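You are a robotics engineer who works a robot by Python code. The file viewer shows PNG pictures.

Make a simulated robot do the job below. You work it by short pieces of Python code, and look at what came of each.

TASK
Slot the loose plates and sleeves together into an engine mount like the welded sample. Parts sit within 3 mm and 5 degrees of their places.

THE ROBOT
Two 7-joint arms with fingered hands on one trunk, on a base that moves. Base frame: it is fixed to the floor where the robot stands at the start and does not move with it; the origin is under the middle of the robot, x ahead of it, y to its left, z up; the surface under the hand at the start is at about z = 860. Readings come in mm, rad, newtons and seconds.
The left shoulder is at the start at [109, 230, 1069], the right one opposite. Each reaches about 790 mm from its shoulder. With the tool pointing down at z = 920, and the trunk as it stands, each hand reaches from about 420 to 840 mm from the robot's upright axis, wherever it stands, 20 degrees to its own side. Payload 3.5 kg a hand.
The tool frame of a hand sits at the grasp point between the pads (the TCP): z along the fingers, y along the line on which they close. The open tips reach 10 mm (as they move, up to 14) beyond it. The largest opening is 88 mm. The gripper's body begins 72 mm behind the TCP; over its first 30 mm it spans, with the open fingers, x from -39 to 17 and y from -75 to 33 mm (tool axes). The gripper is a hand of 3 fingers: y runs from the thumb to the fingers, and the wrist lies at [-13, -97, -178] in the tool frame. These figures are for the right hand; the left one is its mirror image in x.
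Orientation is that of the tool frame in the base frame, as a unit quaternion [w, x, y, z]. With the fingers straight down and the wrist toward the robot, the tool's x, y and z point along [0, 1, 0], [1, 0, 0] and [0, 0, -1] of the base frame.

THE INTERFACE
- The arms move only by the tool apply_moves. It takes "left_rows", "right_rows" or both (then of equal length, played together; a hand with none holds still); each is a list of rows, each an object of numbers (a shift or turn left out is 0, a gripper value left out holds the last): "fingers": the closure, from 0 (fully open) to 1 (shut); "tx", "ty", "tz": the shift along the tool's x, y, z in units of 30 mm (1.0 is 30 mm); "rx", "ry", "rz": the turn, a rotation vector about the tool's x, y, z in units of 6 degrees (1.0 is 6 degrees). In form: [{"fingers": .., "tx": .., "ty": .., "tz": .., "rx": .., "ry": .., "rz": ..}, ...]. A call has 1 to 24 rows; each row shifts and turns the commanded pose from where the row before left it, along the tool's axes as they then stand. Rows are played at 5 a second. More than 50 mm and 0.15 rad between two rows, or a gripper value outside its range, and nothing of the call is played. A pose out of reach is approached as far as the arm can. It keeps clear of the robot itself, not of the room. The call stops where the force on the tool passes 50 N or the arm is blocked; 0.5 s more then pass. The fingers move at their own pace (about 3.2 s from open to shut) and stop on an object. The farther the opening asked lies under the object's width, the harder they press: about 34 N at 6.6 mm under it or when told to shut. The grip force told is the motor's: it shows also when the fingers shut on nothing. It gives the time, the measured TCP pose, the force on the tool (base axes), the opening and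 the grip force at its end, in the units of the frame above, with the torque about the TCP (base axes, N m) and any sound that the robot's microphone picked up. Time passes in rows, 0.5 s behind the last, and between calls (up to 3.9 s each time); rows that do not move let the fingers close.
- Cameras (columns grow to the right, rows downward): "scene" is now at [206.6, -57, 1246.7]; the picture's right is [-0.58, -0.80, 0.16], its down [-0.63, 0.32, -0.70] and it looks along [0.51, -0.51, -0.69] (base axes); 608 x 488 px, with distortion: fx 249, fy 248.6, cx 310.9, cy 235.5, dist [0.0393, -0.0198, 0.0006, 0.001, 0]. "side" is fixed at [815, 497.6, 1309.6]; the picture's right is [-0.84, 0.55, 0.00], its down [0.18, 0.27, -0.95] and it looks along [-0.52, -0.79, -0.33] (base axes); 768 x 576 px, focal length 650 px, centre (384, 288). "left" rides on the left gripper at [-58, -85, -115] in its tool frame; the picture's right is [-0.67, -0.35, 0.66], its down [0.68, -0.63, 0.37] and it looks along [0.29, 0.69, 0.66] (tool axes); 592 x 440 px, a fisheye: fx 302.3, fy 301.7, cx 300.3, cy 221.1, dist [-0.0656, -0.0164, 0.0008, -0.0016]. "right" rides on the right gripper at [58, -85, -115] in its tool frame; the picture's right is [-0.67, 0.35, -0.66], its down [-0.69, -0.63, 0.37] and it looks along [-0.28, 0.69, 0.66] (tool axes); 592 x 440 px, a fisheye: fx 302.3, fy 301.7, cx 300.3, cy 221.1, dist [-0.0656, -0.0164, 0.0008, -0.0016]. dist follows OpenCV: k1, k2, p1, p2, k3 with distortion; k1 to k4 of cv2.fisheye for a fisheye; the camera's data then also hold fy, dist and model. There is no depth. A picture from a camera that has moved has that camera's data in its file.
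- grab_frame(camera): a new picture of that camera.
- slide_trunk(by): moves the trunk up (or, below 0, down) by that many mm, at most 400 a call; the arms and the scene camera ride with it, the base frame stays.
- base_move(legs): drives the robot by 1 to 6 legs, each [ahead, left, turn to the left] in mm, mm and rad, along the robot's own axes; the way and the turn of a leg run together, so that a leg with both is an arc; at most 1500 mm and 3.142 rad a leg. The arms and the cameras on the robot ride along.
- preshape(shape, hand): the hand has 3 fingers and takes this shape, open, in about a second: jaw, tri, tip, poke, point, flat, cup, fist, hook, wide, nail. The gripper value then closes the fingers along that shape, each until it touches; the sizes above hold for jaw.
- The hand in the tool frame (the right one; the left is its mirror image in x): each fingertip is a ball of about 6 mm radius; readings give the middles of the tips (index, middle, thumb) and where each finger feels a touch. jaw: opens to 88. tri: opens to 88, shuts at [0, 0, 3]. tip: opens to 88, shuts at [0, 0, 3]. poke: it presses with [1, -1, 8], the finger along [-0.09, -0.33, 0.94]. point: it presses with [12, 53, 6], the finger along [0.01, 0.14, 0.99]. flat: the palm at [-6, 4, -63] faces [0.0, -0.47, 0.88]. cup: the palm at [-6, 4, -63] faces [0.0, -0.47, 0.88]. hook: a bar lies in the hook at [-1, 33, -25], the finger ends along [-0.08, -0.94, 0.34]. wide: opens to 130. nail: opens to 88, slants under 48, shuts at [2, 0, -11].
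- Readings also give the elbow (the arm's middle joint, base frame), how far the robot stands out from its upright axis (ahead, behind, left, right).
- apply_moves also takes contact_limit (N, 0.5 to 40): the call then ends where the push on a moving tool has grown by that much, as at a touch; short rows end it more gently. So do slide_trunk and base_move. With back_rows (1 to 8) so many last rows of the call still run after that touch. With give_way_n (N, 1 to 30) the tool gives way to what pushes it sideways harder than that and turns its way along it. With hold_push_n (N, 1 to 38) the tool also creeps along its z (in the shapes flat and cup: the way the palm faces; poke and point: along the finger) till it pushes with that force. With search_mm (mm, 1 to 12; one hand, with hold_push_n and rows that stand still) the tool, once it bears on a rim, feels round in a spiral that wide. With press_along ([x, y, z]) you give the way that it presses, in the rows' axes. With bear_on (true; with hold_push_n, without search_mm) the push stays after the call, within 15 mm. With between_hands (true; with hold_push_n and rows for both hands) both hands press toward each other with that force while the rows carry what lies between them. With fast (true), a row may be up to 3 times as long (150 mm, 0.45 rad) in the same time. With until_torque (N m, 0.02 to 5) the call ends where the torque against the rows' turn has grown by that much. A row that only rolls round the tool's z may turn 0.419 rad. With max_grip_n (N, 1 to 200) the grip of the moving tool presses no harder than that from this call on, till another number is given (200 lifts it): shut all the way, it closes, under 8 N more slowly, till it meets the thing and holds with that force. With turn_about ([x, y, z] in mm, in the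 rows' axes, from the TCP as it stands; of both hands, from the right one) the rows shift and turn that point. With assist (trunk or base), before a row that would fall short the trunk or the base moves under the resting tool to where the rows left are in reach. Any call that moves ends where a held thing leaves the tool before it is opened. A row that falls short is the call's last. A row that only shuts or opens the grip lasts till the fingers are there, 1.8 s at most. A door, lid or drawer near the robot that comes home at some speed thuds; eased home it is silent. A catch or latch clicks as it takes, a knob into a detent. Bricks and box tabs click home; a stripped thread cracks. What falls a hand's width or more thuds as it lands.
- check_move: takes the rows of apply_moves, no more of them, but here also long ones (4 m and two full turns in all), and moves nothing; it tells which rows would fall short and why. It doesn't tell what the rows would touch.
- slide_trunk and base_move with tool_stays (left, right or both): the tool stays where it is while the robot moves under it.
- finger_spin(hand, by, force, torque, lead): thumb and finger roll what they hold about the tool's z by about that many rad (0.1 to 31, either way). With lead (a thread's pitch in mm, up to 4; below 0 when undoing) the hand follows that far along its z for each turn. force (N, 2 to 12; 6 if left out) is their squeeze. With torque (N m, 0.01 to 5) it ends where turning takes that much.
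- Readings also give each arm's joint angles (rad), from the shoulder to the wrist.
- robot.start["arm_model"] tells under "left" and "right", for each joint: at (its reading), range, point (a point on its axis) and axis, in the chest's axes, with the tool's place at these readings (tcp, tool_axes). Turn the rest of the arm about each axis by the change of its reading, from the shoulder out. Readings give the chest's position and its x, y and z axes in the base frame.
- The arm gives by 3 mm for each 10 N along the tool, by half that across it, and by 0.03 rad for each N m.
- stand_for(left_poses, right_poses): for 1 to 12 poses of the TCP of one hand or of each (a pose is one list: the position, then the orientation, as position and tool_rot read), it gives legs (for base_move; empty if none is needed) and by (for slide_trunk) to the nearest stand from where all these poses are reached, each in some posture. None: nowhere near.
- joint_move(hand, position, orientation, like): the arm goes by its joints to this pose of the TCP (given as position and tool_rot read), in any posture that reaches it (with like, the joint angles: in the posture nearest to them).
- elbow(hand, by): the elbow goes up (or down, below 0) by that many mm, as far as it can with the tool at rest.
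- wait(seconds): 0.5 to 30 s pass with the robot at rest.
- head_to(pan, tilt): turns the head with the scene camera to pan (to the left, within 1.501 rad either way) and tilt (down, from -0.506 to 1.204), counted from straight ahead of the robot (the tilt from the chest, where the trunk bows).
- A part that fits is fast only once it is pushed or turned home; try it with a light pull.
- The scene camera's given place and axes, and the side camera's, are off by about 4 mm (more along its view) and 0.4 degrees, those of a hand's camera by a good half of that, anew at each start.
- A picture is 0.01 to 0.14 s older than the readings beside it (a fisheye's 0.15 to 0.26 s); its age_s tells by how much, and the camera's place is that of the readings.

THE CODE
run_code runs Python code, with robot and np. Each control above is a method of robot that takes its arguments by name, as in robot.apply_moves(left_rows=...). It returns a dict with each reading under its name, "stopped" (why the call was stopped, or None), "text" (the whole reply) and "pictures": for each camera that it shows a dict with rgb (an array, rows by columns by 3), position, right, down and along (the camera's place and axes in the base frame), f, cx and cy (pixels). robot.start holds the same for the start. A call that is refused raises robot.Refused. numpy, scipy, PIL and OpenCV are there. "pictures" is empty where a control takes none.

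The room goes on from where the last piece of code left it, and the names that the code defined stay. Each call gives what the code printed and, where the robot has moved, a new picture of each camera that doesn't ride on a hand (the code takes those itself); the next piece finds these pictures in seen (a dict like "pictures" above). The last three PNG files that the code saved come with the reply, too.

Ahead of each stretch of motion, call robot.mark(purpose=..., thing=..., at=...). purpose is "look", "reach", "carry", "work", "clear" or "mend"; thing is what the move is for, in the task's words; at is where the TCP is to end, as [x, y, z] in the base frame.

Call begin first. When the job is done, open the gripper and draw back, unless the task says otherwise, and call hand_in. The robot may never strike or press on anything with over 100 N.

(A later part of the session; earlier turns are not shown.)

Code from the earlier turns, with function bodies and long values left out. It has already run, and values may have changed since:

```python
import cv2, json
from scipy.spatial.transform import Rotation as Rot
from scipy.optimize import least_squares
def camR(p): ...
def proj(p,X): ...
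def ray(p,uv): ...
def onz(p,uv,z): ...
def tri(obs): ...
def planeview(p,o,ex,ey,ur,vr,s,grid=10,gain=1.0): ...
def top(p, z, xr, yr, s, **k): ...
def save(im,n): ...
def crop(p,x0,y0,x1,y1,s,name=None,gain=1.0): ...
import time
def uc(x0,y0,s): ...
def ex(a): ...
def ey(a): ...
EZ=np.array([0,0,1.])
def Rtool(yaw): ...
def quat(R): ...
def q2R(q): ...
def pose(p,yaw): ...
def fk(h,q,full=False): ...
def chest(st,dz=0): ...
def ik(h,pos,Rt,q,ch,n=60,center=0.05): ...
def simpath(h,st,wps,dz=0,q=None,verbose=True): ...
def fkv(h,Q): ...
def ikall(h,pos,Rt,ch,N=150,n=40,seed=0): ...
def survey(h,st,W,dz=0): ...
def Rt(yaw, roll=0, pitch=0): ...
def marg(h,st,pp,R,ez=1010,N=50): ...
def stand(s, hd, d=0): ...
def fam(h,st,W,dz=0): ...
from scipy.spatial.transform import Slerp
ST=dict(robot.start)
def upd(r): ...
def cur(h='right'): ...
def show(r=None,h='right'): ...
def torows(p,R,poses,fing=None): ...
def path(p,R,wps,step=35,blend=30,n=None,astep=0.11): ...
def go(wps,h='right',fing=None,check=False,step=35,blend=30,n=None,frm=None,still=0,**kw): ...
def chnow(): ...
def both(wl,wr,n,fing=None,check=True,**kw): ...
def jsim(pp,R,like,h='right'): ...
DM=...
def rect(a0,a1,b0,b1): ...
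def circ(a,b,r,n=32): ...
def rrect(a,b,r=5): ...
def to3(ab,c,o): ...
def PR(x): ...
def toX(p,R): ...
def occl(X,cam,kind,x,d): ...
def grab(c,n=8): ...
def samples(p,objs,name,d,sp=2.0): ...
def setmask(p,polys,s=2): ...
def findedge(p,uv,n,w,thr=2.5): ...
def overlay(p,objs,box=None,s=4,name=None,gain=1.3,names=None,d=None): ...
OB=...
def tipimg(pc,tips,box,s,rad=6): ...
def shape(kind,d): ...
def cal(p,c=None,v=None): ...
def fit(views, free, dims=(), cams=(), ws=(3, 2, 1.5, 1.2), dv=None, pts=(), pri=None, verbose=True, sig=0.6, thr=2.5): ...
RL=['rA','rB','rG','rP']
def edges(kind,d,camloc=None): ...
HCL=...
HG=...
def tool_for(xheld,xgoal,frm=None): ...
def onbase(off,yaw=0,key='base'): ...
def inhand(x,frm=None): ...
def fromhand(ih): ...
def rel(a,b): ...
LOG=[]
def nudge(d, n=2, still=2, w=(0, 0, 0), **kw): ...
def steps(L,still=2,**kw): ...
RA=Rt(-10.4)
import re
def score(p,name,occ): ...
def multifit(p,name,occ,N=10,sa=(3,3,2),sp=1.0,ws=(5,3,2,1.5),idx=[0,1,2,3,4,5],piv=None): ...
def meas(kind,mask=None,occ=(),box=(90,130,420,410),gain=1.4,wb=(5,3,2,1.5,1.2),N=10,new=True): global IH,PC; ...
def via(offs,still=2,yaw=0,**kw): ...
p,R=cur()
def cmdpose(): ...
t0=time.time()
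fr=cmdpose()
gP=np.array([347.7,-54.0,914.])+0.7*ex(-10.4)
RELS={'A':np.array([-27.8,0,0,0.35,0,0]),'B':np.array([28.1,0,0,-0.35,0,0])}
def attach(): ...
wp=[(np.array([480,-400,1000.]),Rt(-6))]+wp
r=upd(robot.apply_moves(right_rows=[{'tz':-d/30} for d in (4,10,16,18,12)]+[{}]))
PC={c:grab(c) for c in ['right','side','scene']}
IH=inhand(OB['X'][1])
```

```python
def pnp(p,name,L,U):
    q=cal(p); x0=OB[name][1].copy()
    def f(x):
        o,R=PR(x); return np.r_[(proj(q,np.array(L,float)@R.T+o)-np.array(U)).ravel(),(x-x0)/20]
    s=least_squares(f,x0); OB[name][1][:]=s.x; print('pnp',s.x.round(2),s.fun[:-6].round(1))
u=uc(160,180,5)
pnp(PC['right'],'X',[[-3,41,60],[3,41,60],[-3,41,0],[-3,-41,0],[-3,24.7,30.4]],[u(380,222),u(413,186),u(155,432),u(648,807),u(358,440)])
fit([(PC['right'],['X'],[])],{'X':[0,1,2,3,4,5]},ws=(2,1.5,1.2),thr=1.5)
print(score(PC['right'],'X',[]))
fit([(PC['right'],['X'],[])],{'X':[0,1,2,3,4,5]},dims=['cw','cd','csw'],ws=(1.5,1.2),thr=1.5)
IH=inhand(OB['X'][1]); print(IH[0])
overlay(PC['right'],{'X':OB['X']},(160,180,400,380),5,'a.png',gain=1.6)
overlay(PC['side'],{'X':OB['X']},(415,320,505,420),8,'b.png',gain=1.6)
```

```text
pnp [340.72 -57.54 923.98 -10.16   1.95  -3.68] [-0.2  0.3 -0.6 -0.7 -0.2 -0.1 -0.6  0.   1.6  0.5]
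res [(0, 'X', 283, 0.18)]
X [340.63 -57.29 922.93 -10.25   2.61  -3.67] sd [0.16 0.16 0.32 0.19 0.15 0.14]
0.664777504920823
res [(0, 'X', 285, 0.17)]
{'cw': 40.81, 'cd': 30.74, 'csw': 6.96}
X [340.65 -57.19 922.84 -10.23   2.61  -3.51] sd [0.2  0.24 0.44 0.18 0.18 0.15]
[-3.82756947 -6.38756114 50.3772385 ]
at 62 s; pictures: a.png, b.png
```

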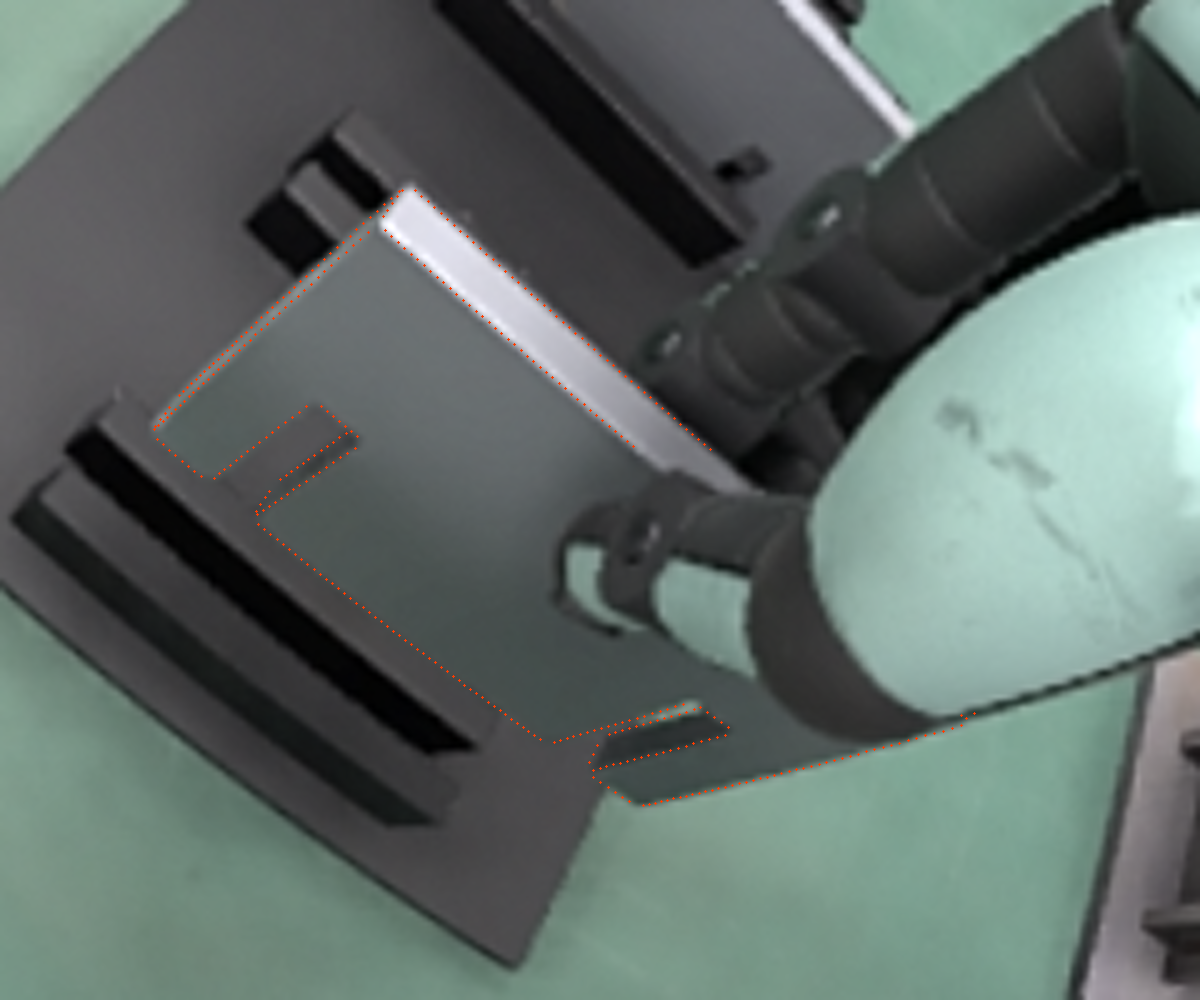

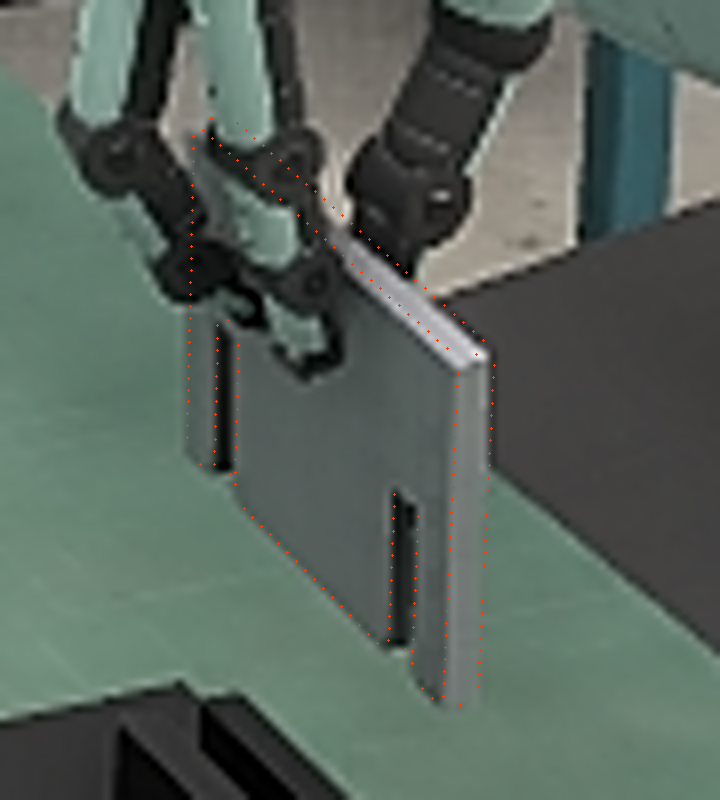

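```python
DM.update(cw=40.9,cd=30.5,csw=6.7)
pg,Rg=tool_for(OB['X'][1],onbase([0,-50,76],-90)); print(pg,Rg.round(2))
fr=cmdpose()
wp=[(np.array([420,-190,1018.]),Rt(-20)),(pg+[-10,75,27],Rt(-88,3,3)),(pg+[0,8,20],Rg),(pg,Rg)]
r=go(wp+[(pg+[0,0,-78],Rg)],check=True,n=24,frm=fr); assert 'every row' in r['text']
r=go(wp,n=22,frm=fr,still=2); meas('plain',occ=['A','B'],N=16,box=(60,160,400,440))
```

```text
[ 621.93455166 -685.04295936  993.93910513] [[ 0.99 -0.11  0.06]
 [-0.11 -0.99 -0.05]
 [ 0.06  0.05 -1.  ]]
cmd offset [1.1 0.3 0. ] [ 0.07 -0.08 -0.08] [1400. 1400. 1400.]
24 every row is in reach
right fingertips at the last pose, as now bent (base frame): [[626.0, -691.0, 912.0], [610.0, -689.0, 913.0], [622.0, -678.0, 914.0]]
t 68.2 stop None pos [ 621.3 -686.9  995.1] yaw -96.4 zax [ 0.053 -0.055 -0.997] F [-0.4, -0.3, -2.7] T [-0.03, -0.04, 0.0] gap 0.2 grip 33.7 
   q [2.093, 1.22, -1.902, 0.927, 2.03, -2.004, 2.44] elbow [318.5, -578.8, 1164.4] tips [[2.7, -18.0, -7.3], [-7.3, 9.1, 4.0], [-18.1, 9.9, -7.3]]
scores [0.17, 0.17, 0.16, 0.16, 0.16, 0.16, 0.15, 0.15, 0.15, 0.15, 0.13, 0.1, 0.1, 0.1, 0.09, 0.09]
res [(0, 'X', 63, 0.17)]
X [ 616.69 -684.07  935.54 -100.3     3.86   -8.21] sd [0.28 0.38 0.83 0.69 0.73 0.96]
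res [(0, 'base', 269, 0.07)]
base [ 627.7  -630.17  867.61   -5.83   -0.2    -0.2 ] sd [0.05 0.08 0.18 0.06]
rel [ -5.25 -54.98  67.76 -94.49   4.04  -8.42] inhand [-8.38 -5.21 58.98] [ -4.31   6.4  -11.78] meanF [-0.02, -0.18, -1.99] [[-0.7, -15.9, -10.9], [-11.5, 19.9, -4.4], [-15.3, 8.6, -6.7]]
at 68 s; pictures: scene, side, a.png
```

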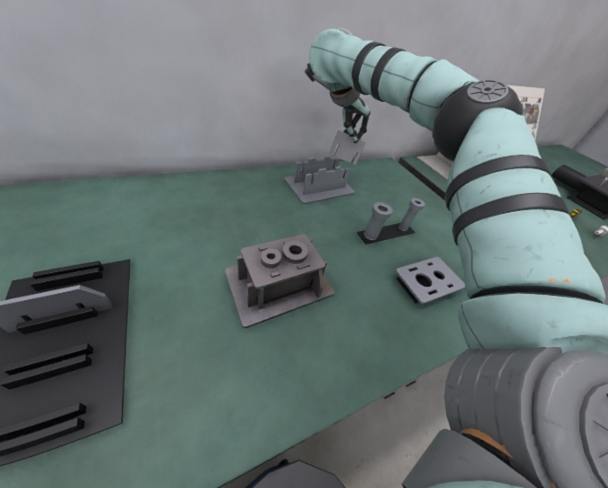

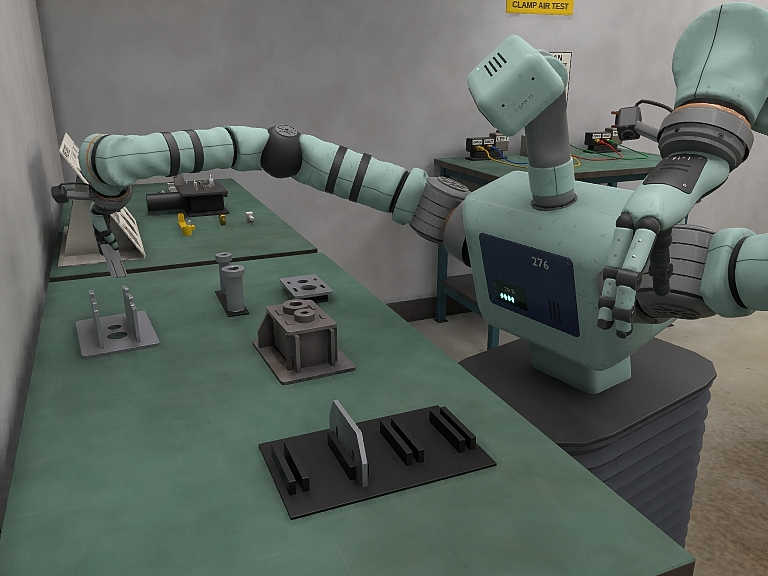

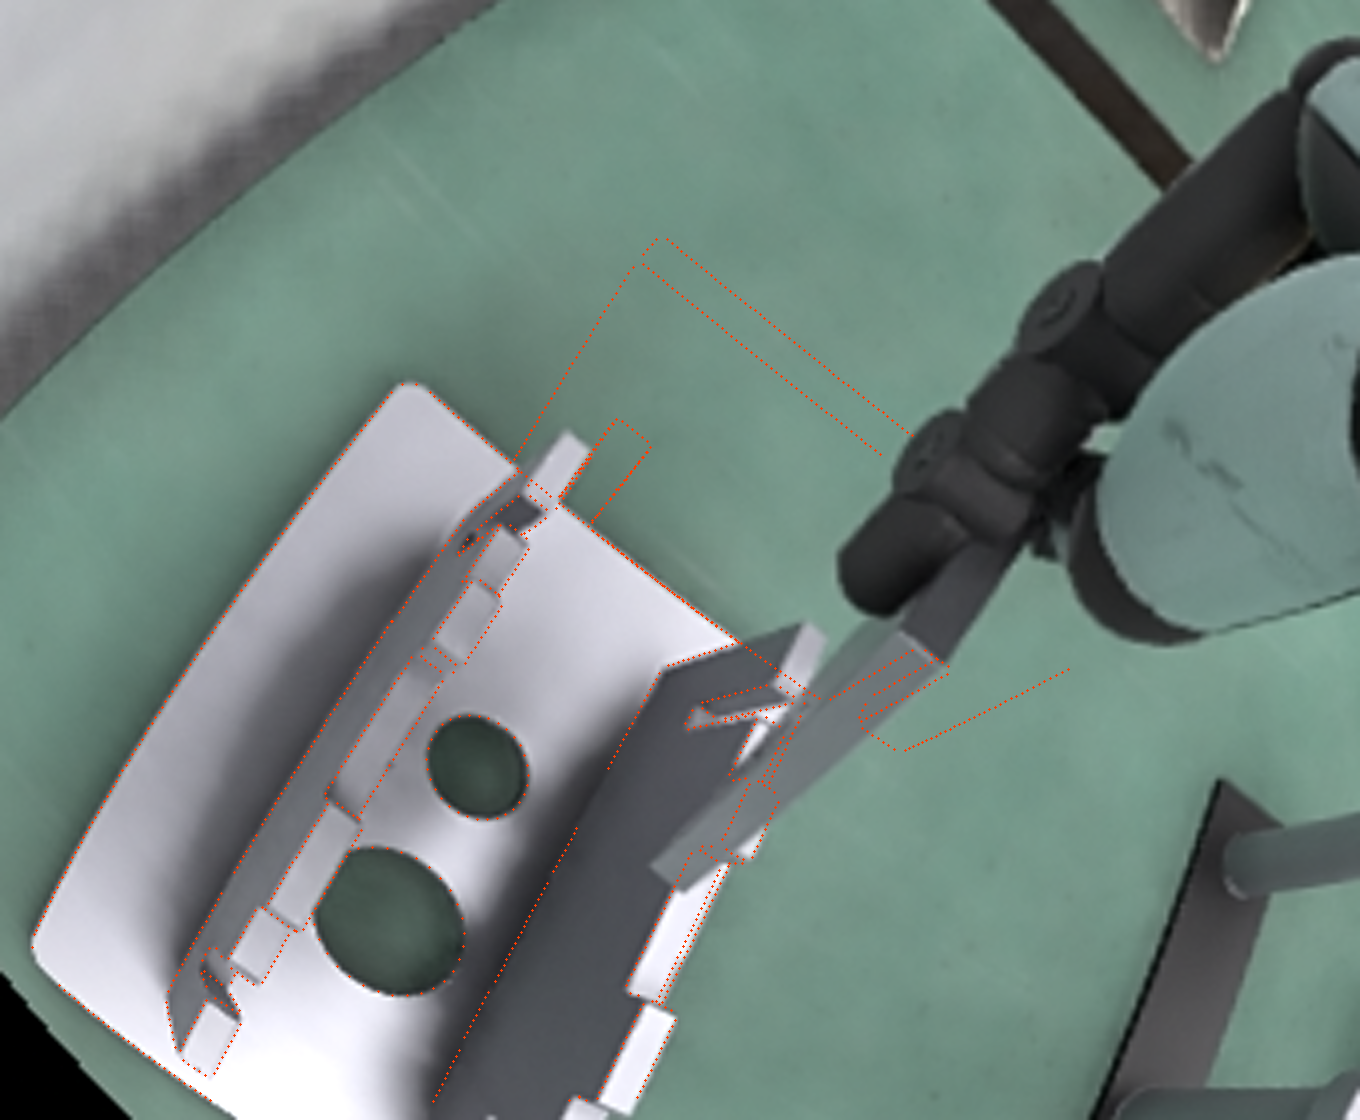

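```python
print(ST['text'])
crop(PC['scene'],280,80,390,210,9,'a.png',gain=1.4); crop(PC['side'],60,190,170,365,7,'b.png',gain=1.6); crop(PC['right'],190,200,400,410,5,'c.png',gain=1.7)
```

```text
time_s: 68.2
left_position: [389.0, 210.8, 1133.2]
left_tool_rot: [0.0, 0.607, 0.794, -0.002]
left_wrist_force: [-0.4, -0.3, -0.3]
left_mean force: [-0.06, 0.17, -0.28]
left_ft_torque: [0.0, 0.01, 0.02]
left_finger_gap: 87.9
left_grip_force: 0.0
left_shape: jaw
left_fingertips: [[-4.8, 49.1, 2.2], [9.4, 49.9, 3.5], [0.2, -50.0, 1.2]]
left_joint angles: [2.353, 1.944, -1.314, 2.061, 2.388, -2.056, 1.543]
left_elbow: [93.8, 347.2, 1164.4]
right_position: [621.3, -686.9, 995.1]
right_tool_rot: [0.026, 0.998, -0.055, 0.028]
right_wrist_force: [-0.4, -0.3, -2.7]
right_mean force: [-0.02, -0.18, -1.99]
right_ft_torque: [-0.03, -0.04, 0.0]
right_finger_gap: 0.2
right_grip_force: 33.7
right_shape: jaw
right_fingertips: [[2.7, -18.0, -7.3], [-7.3, 9.1, 4.0], [-18.1, 9.9, -7.3]]
right_touch: [[-0.7, -15.9, -10.9], [-11.5, 19.9, -4.4], [-15.3, 8.6, -6.7]]
right_joint angles: [2.093, 1.22, -1.902, 0.927, 2.03, -2.004, 2.44]
right_elbow: [318.5, -578.8, 1164.4]
right joints allow a turn about the tool's z of: [0.349, -2.443]
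trunk travel left (down, up): [-134.0, 321.0]
robot x, y, heading: [-26.2, -174.3, 0.03]
stands out: [716.0, 241.0, 588.0, 573.0]
chest position: [29.4, -172.1, 1048.2]
chest axes: [[0.9618, 0.0318, -0.272], [-0.0329, 0.9995, 0.0002], [0.2719, 0.0088, 0.9623]]
head pan, tilt: [-0.649, 0.553]
at 68 s; pictures: a.png, b.png, c.png
```

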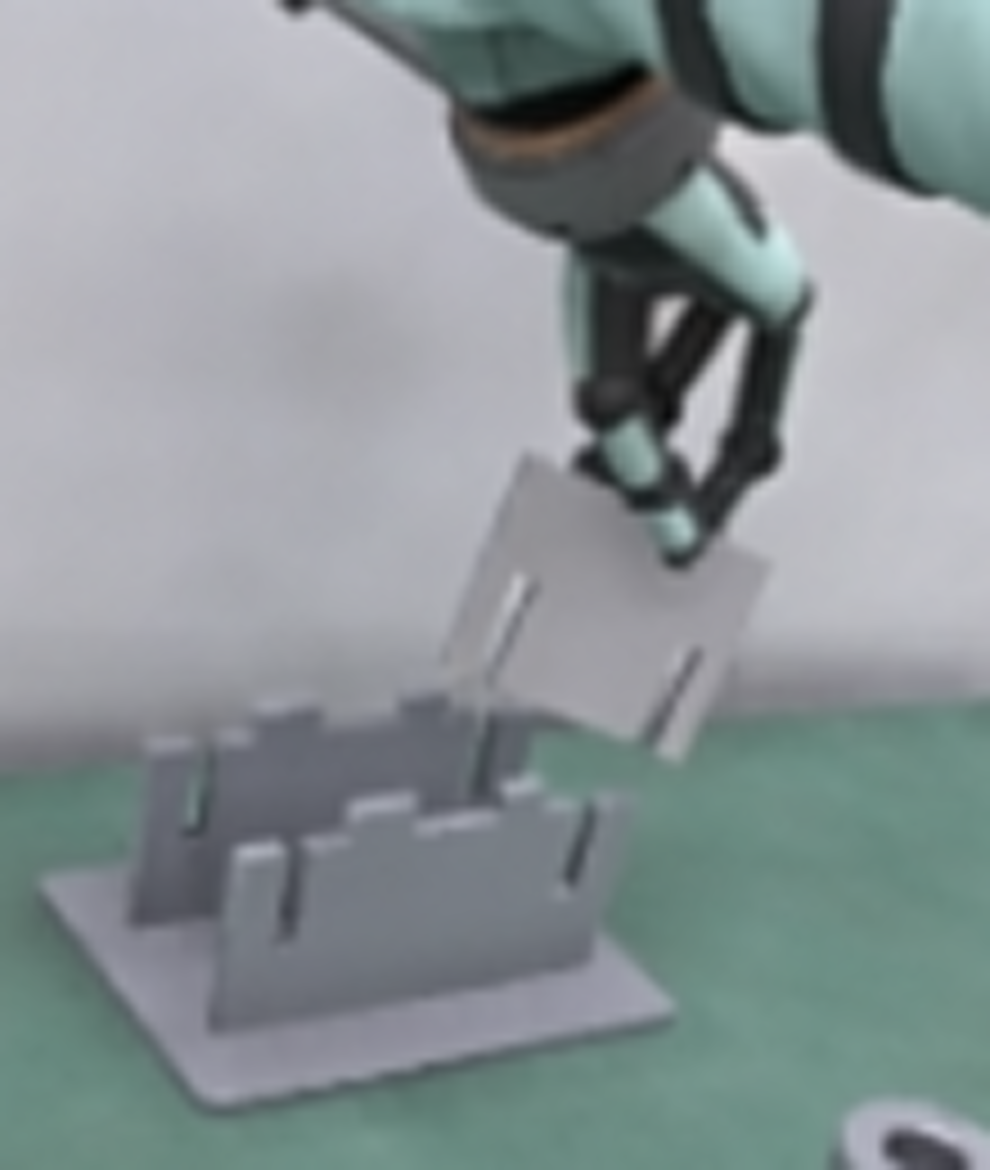

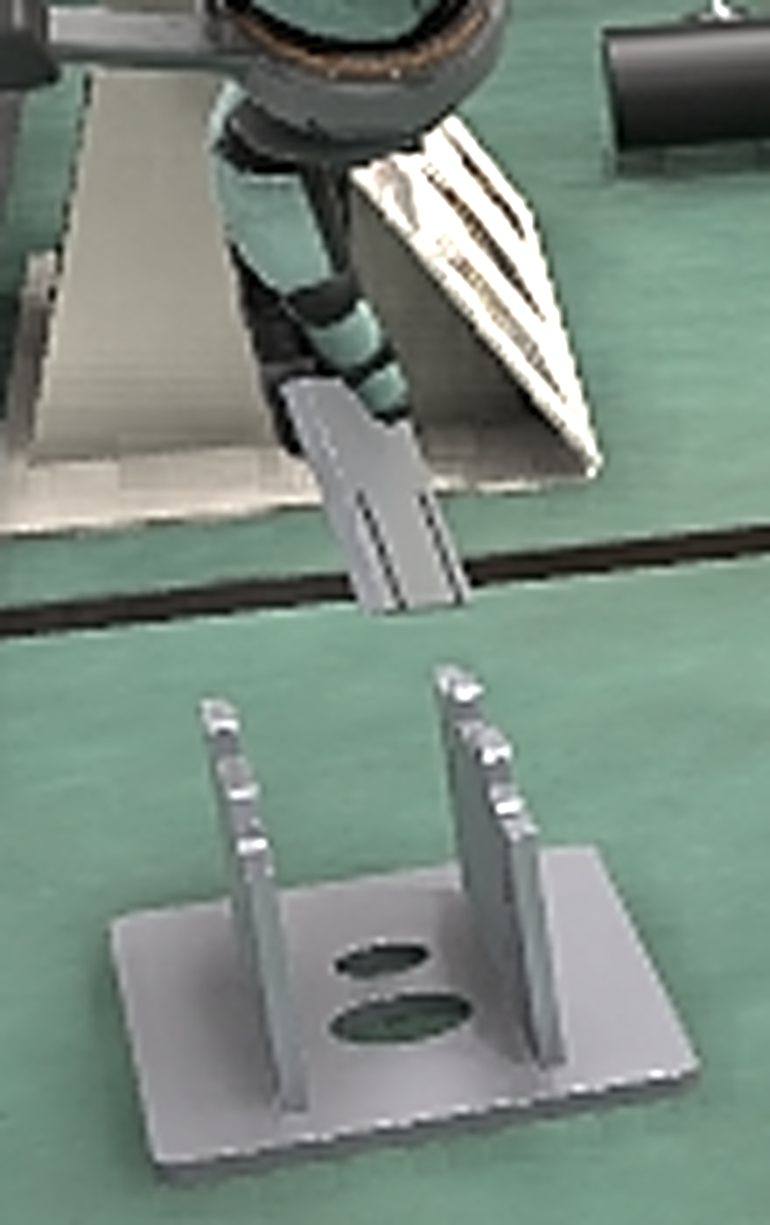

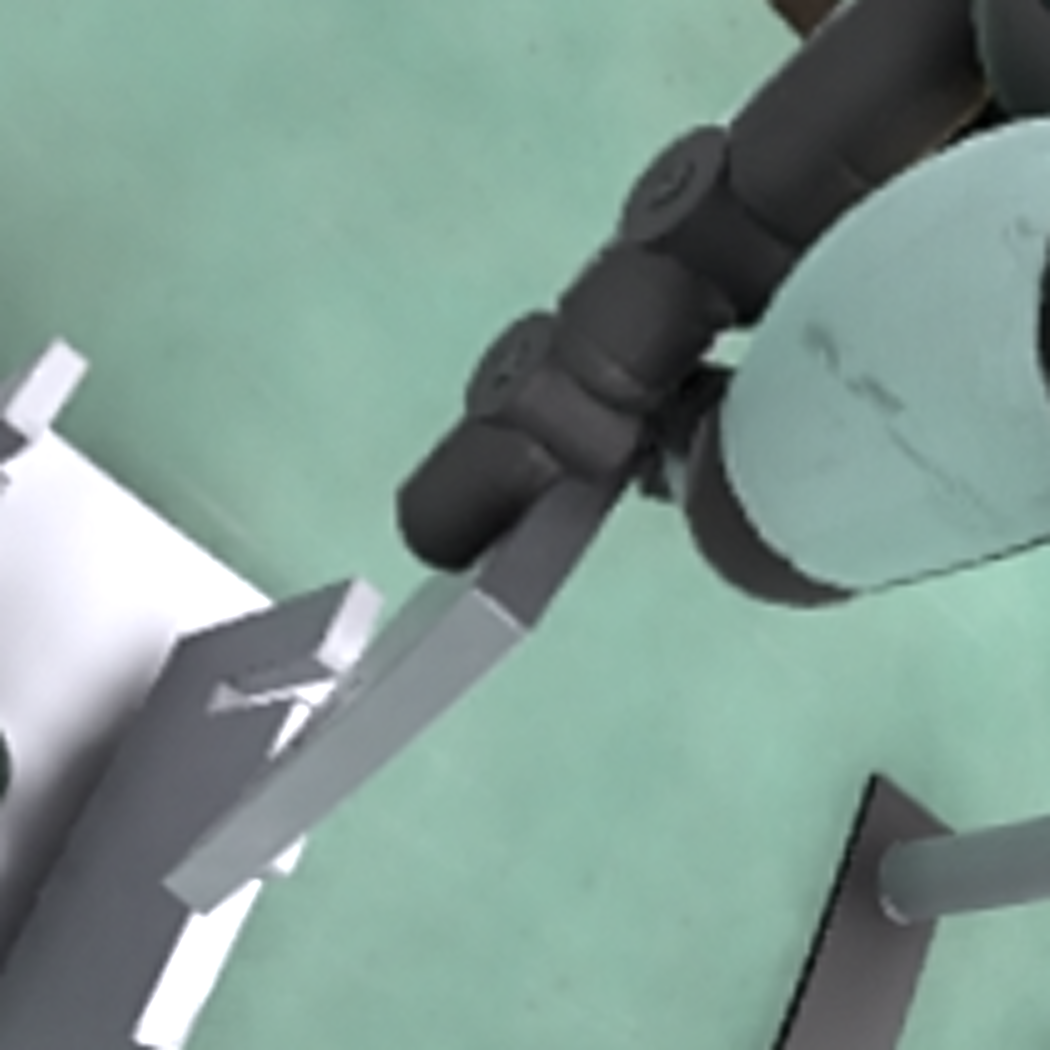

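```python
def pnpm(name,obs,x0):
    def f(x):
        o,R=PR(x); return np.concatenate([(proj(cal(p),np.array(L,float)@R.T+o)-np.array(U)).ravel() for p,L,U in obs])
    s=least_squares(f,x0); OB[name][1][:]=s.x; print('pnp',s.x.round(2),s.fun.round(1))
a_,b_,c_=uc(280,80,9),uc(60,190,7),uc(190,200,5)
pnpm('X',[(PC['scene'],[[-3,41,60],[-3,-41,60],[-3,-41,0],[-3,41,0]],[a_(530,455),a_(772,565),a_(680,762),a_(440,668)]),
 (PC['side'],[[-3,41,60],[-3,41,0],[-3,-41,0]],[b_(303,380),b_(388,612),b_(470,603)]),
 (PC['right'],[[-3,41,60],[3,41,60],[-3,41,0],[3,41,0]],[c_(530,632),c_(475,587),c_(203,915),c_(163,880)])],np.array([595,-680,950,-25,20,10.]))
HT=[[[535,600],[560,560],[620,480],[680,420],[790,330],[1184,380],[1184,880],[920,880],[920,750],[840,605],[700,648],[655,612],[625,600],[600,600],[565,632]]]
setmask(PC['right'],HT)
setmask(PC['scene'],[[a_(560,470),a_(560,200),a_(830,200),a_(790,480),a_(685,585)]],1)
setmask(PC['side'],[[b_(200,100),b_(350,100),b_(425,420),b_(380,432),b_(330,378),b_(275,372),b_(292,460),b_(260,450)]],1)
vw=[(PC[c],['X','base'],['A','B']) for c in ('right','scene','side')]
fit(vw,{'X':[0,1,2,3,4,5],'base':[0,1,2,3]},ws=(3,2,1.5,1.2),dv=(0.8,0.1),thr=1.5)
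PC['right']['dv']=np.zeros(6)
IH=inhand(OB['X'][1]); print(IH[0],IH[1].round(2)); print(rel('X','base'))
print('touch in plate',((np.array(ST['right_touch'])-IH[0])@IH[1]).round(1))
overlay(PC['right'],{k:OB[k] for k in ['X']},(190,200,400,410),5,'a.png',gain=1.7)
overlay(PC['scene'],{k:OB[k] for k in ['X','A','B','base']},(280,80,390,210),8,'b.png')
for yw in (-90,90):
    pg,Rg=tool_for(OB['X'][1],onbase([0,-50,0],yw)); print(yw,pg.round(1),Rg.round(2),np.degrees(np.arctan2(Rg[1,1],Rg[0,1])))
    Q,m,el=ikall('right',pg,Rg,chnow(),N=600)
    for sel in ((Q[:,5]<0)&(Q[:,4]>0),(Q[:,5]<0)&(Q[:,4]<0),Q[:,5]>0):
        if sel.any(): i=np.argmax(np.where(sel,m,-1)); print('  ',Q[i].round(2),m[i].round(2),el[i].round())
```

```text
pnp [ 602.6  -666.59  951.01  -20.34   14.87   17.28] [ 0.5 -0.2  0.6 -0.3  0.2  0.3  0.4  0.3 -0.1 -0.5 -0.3  0.1 -0.1  0.4  0.2  0.4 -0.4 -0.3  0.4  0.2 -0.4 -0.1]
res [(0, 'X', 171, 0.23), (0, 'base', 268, 0.07), (1, 'X', 82, 0.22), (1, 'base', 56, 0.2), (2, 'X', 90, 0.19), (2, 'base', 165, 0.17)]
X [ 602.91 -666.11  952.22  -20.73   15.35   17.13] sd [0.71 0.72 0.7  0.14 0.11 0.22]
base [ 627.74 -630.63  867.36   -5.87   -0.2    -0.2 ] sd [0.72 0.74 0.69 0.1 ]
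  dv right [-0.11  0.01  0.29 -0.03 -0.05 -0.06]
  dv scene [ 0.07 -0.18 -0.21 -0.05  0.   -0.04]
  dv side [ 0.06  0.1  -0.15 -0.05  0.05  0.04]
[-23.01413215 -20.68408107  40.64242564] [[ 0.92  0.33  0.23]
 [ 0.23 -0.89  0.39]
 [ 0.33 -0.31 -0.89]]
[-20.77656085 -38.13094886  84.80012527 -14.81969475  15.59882025  17.28077749]
touch in plate [[  4.5  19.   52.9]
 [  4.8 -18.5  58.7]
 [ -2.   -8.9  55.5]]
-90 [ 622.9 -692.6  917.1] [[ 0.23 -0.91 -0.34]
 [-0.94 -0.13 -0.3 ]
 [ 0.23  0.39 -0.89]] -171.7741512882255
90 [ 622.  -667.7  917. ] [[-0.24  0.91  0.34]
 [ 0.95  0.13  0.29]
 [ 0.22  0.39 -0.89]] 8.433272267191079
   [ 0.84  0.84  0.62  1.22  1.59 -1.66  0.03] 1.19 [ 264. -607.  898.]
   [ 1.87  0.58  2.07  1.24 -0.02 -1.99 -0.89] 0.5 [ 390. -475. 1080.]
   [ 1.22  1.68 -1.2   1.24 -0.51  0.61  2.11] 0.88 [ 200. -685. 1090.]
at 68 s; pictures: a.png, b.png
```

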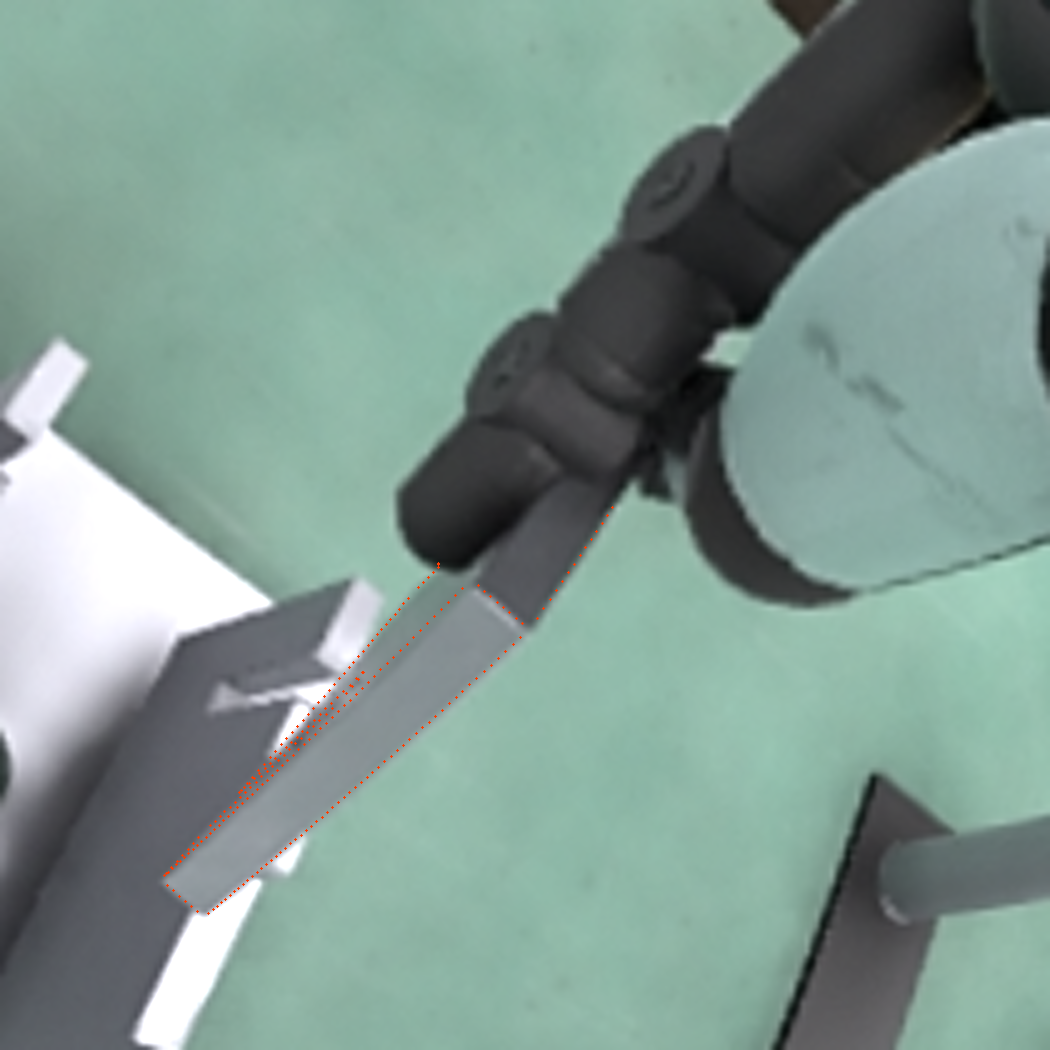

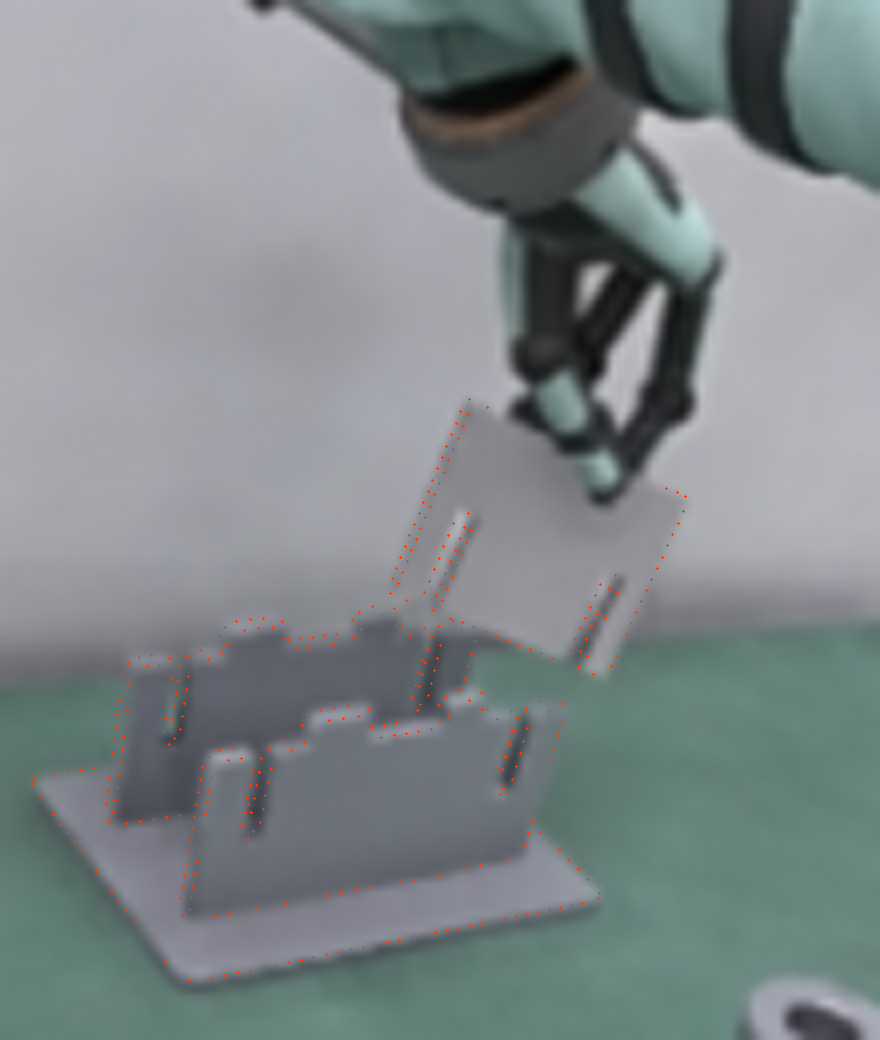

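```python
fr=cmdpose()
def objpath(xg,n,piv=np.array([0,0,30.]),lift=0):
    o,Ro=PR(OB['X'][1]); g,Rg=PR(xg); sl=Slerp([0,1],Rot.from_matrix([Ro,Rg])); c0,c1=o+Ro@piv,g+Rg@piv
    w=np.array([min(1,(i+1)/3,(n-i)/3) for i in range(n)]); out=[]; low=[]
    for s in np.clip(np.cumsum(w)/w.sum(),0,1):
        R=sl(s).as_matrix(); c=c0+(c1-c0)*s+EZ*lift*np.sin(np.pi*s); x=toX(c-R@piv,R); out.append(tool_for(OB['X'][1],x))
        low.append(min((x[:3]+R@[0,y,0])[2] for y in(-41,41)))
    print('lowest',np.round(low)); return out
ps=objpath(onbase([0,-50,74],90),16,lift=8)
p,R=cur(); rows=torows(p,R,ps); print(max(np.linalg.norm([r['rx'],r['ry'],r['rz']]) for r in rows)*np.radians(6))
print(robot.check_move(right_rows=torows(p,R,ps+[(ps[-1][0]-EZ*37*k,ps[-1][1]) for k in(1,2)]))['text'])
for cen in (0,0.05):
    q=np.array(ST['right_joint angles'])
    for i,(pp,RR) in enumerate(ps+[(ps[-1][0]-EZ*37*k,ps[-1][1]) for k in(1,2)]):
        q,e1,e2,el=ik('right',pp,RR,q,chnow(),n=10,center=cen)
        if i%4==3 or i==17: print(q.round(2),round(e1),el.round(),(pp+RR@[-13,-97,-178]).round())
```

```text
cmd offset [ 0.4  2.2 -1.4] [ 0.06 -0.29  0.07] [1400. 1400. 1400.]
lowest [941. 941. 942. 943. 944. 945. 945. 946. 946. 946. 945. 945. 944. 943. 942. 941.]
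0.1357724228515833
every row is in reach
right fingertips at the last pose, as now bent (base frame): [[603.0, -667.0, 916.0], [634.0, -671.0, 914.0], [633.0, -683.0, 922.0]]
[ 2.09  1.44 -1.82  1.27  1.73 -1.66  2.15] 0 [ 273. -623. 1165.] [ 557. -585. 1165.]
[ 2.02  1.67 -1.74  1.5   1.51 -1.13  1.61] 0 [ 215. -663. 1153.] [ 499. -624. 1152.]
[ 1.9   1.79 -1.7   1.45  1.93 -0.59  0.58] 0 [ 184. -678. 1142.] [ 471. -690. 1128.]
[ 1.61  1.74 -1.47  1.23  2.84 -0.73 -0.51] 3 [ 196. -679. 1124.] [ 475. -745. 1109.]
[ 1.13  1.67 -1.07  1.24  2.84 -0.62 -0.66] 4 [ 199. -686. 1084.] [ 475. -745. 1035.]
[ 2.02  1.45 -1.71  1.27  1.71 -1.71  2.16] 0 [ 274. -627. 1156.] [ 557. -585. 1165.]
[ 1.86  1.68 -1.54  1.5   1.5  -1.17  1.61] 0 [ 215. -666. 1142.] [ 499. -624. 1152.]
[ 1.69  1.79 -1.46  1.45  1.9  -0.62  0.6 ] 0 [ 184. -681. 1134.] [ 471. -690. 1128.]
[ 1.37  1.73 -1.17  1.22  2.76 -0.76 -0.43] 0 [ 195. -683. 1111.] [ 475. -745. 1109.]
[ 1.06  1.66 -0.99  1.24  2.83 -0.63 -0.62] 0 [ 198. -687. 1079.] [ 475. -745. 1035.]
at 68 s; pictures: scene, side
```

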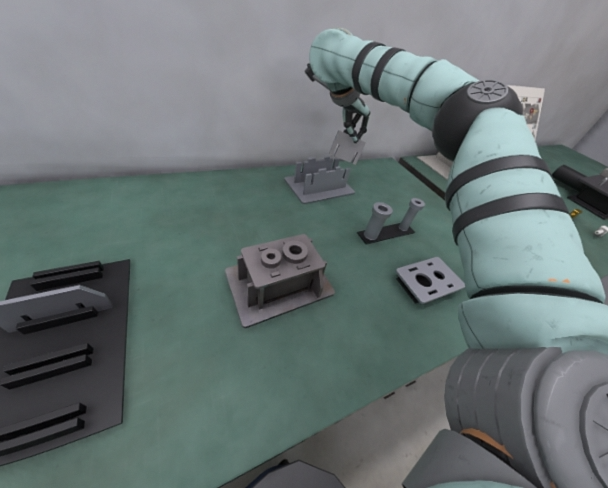

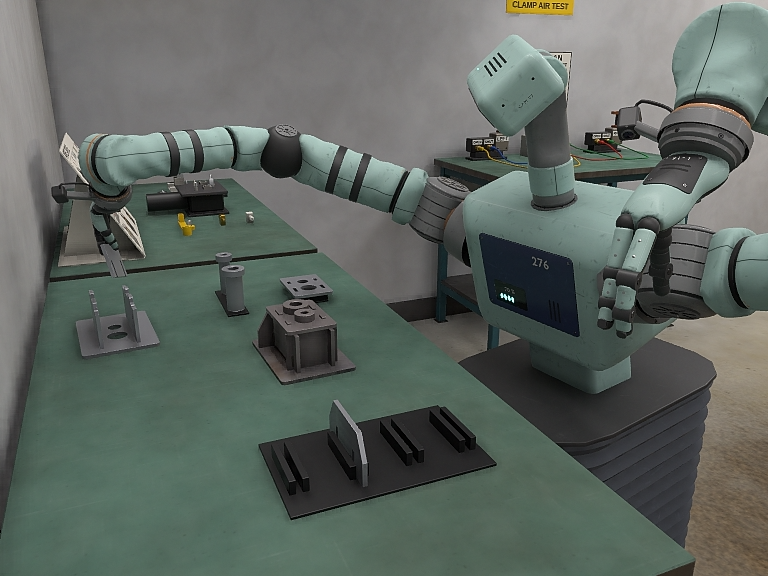

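```python
robot.mark(purpose='mend',thing='plain cross plate that twisted in the fingers',at=[622,-668,992])
ps=objpath(onbase([0,-50,76],90),16,lift=15)
r=upd(robot.apply_moves(right_rows=torows(*fr,ps+[ps[-1]]*2))); show(); print(r.get('right_touch'),r.get('right_mean force'))
PC={c:grab(c) for c in ['right','scene','side']}; LOG.append(PC); setmask(PC['right'],HT)
OB['X'][1]=fromhand(IH)
overlay(PC['right'],{k:OB[k] for k in ['X','A','B','base']},(80,170,400,440),4,'a.png',gain=1.4)
overlay(PC['scene'],{k:OB[k] for k in ['X']},(280,90,390,210),8,'b.png')
overlay(PC['side'],{k:OB[k] for k in ['X']},(60,210,170,365),7,'c.png')
```

```text
lowest [941. 943. 946. 948. 950. 952. 953. 954. 954. 953. 952. 950. 948. 946. 944. 943.]
t 71.8 stop stopped in row 17 (right hand): the held thing left the tool; the commanded pose is now the measured one pos [ 620.9 -667.7  991.7] yaw 8.3 zax [ 0.344  0.296 -0.891] F [-0.7, -0.1, 0.0] T [0.0, -0.05, -0.01] gap 0.2 grip 34.0 
   q [1.595, 1.754, -1.443, 1.248, 2.836, -0.73, -0.476] elbow [189.1, -680.0, 1124.4] tips [[3.2, -14.4, -5.1], [-9.0, -1.6, 2.1], [-16.9, 13.7, -8.2]]
None None
at 72 s; pictures: scene, side, a.png, b.png, c.png
```

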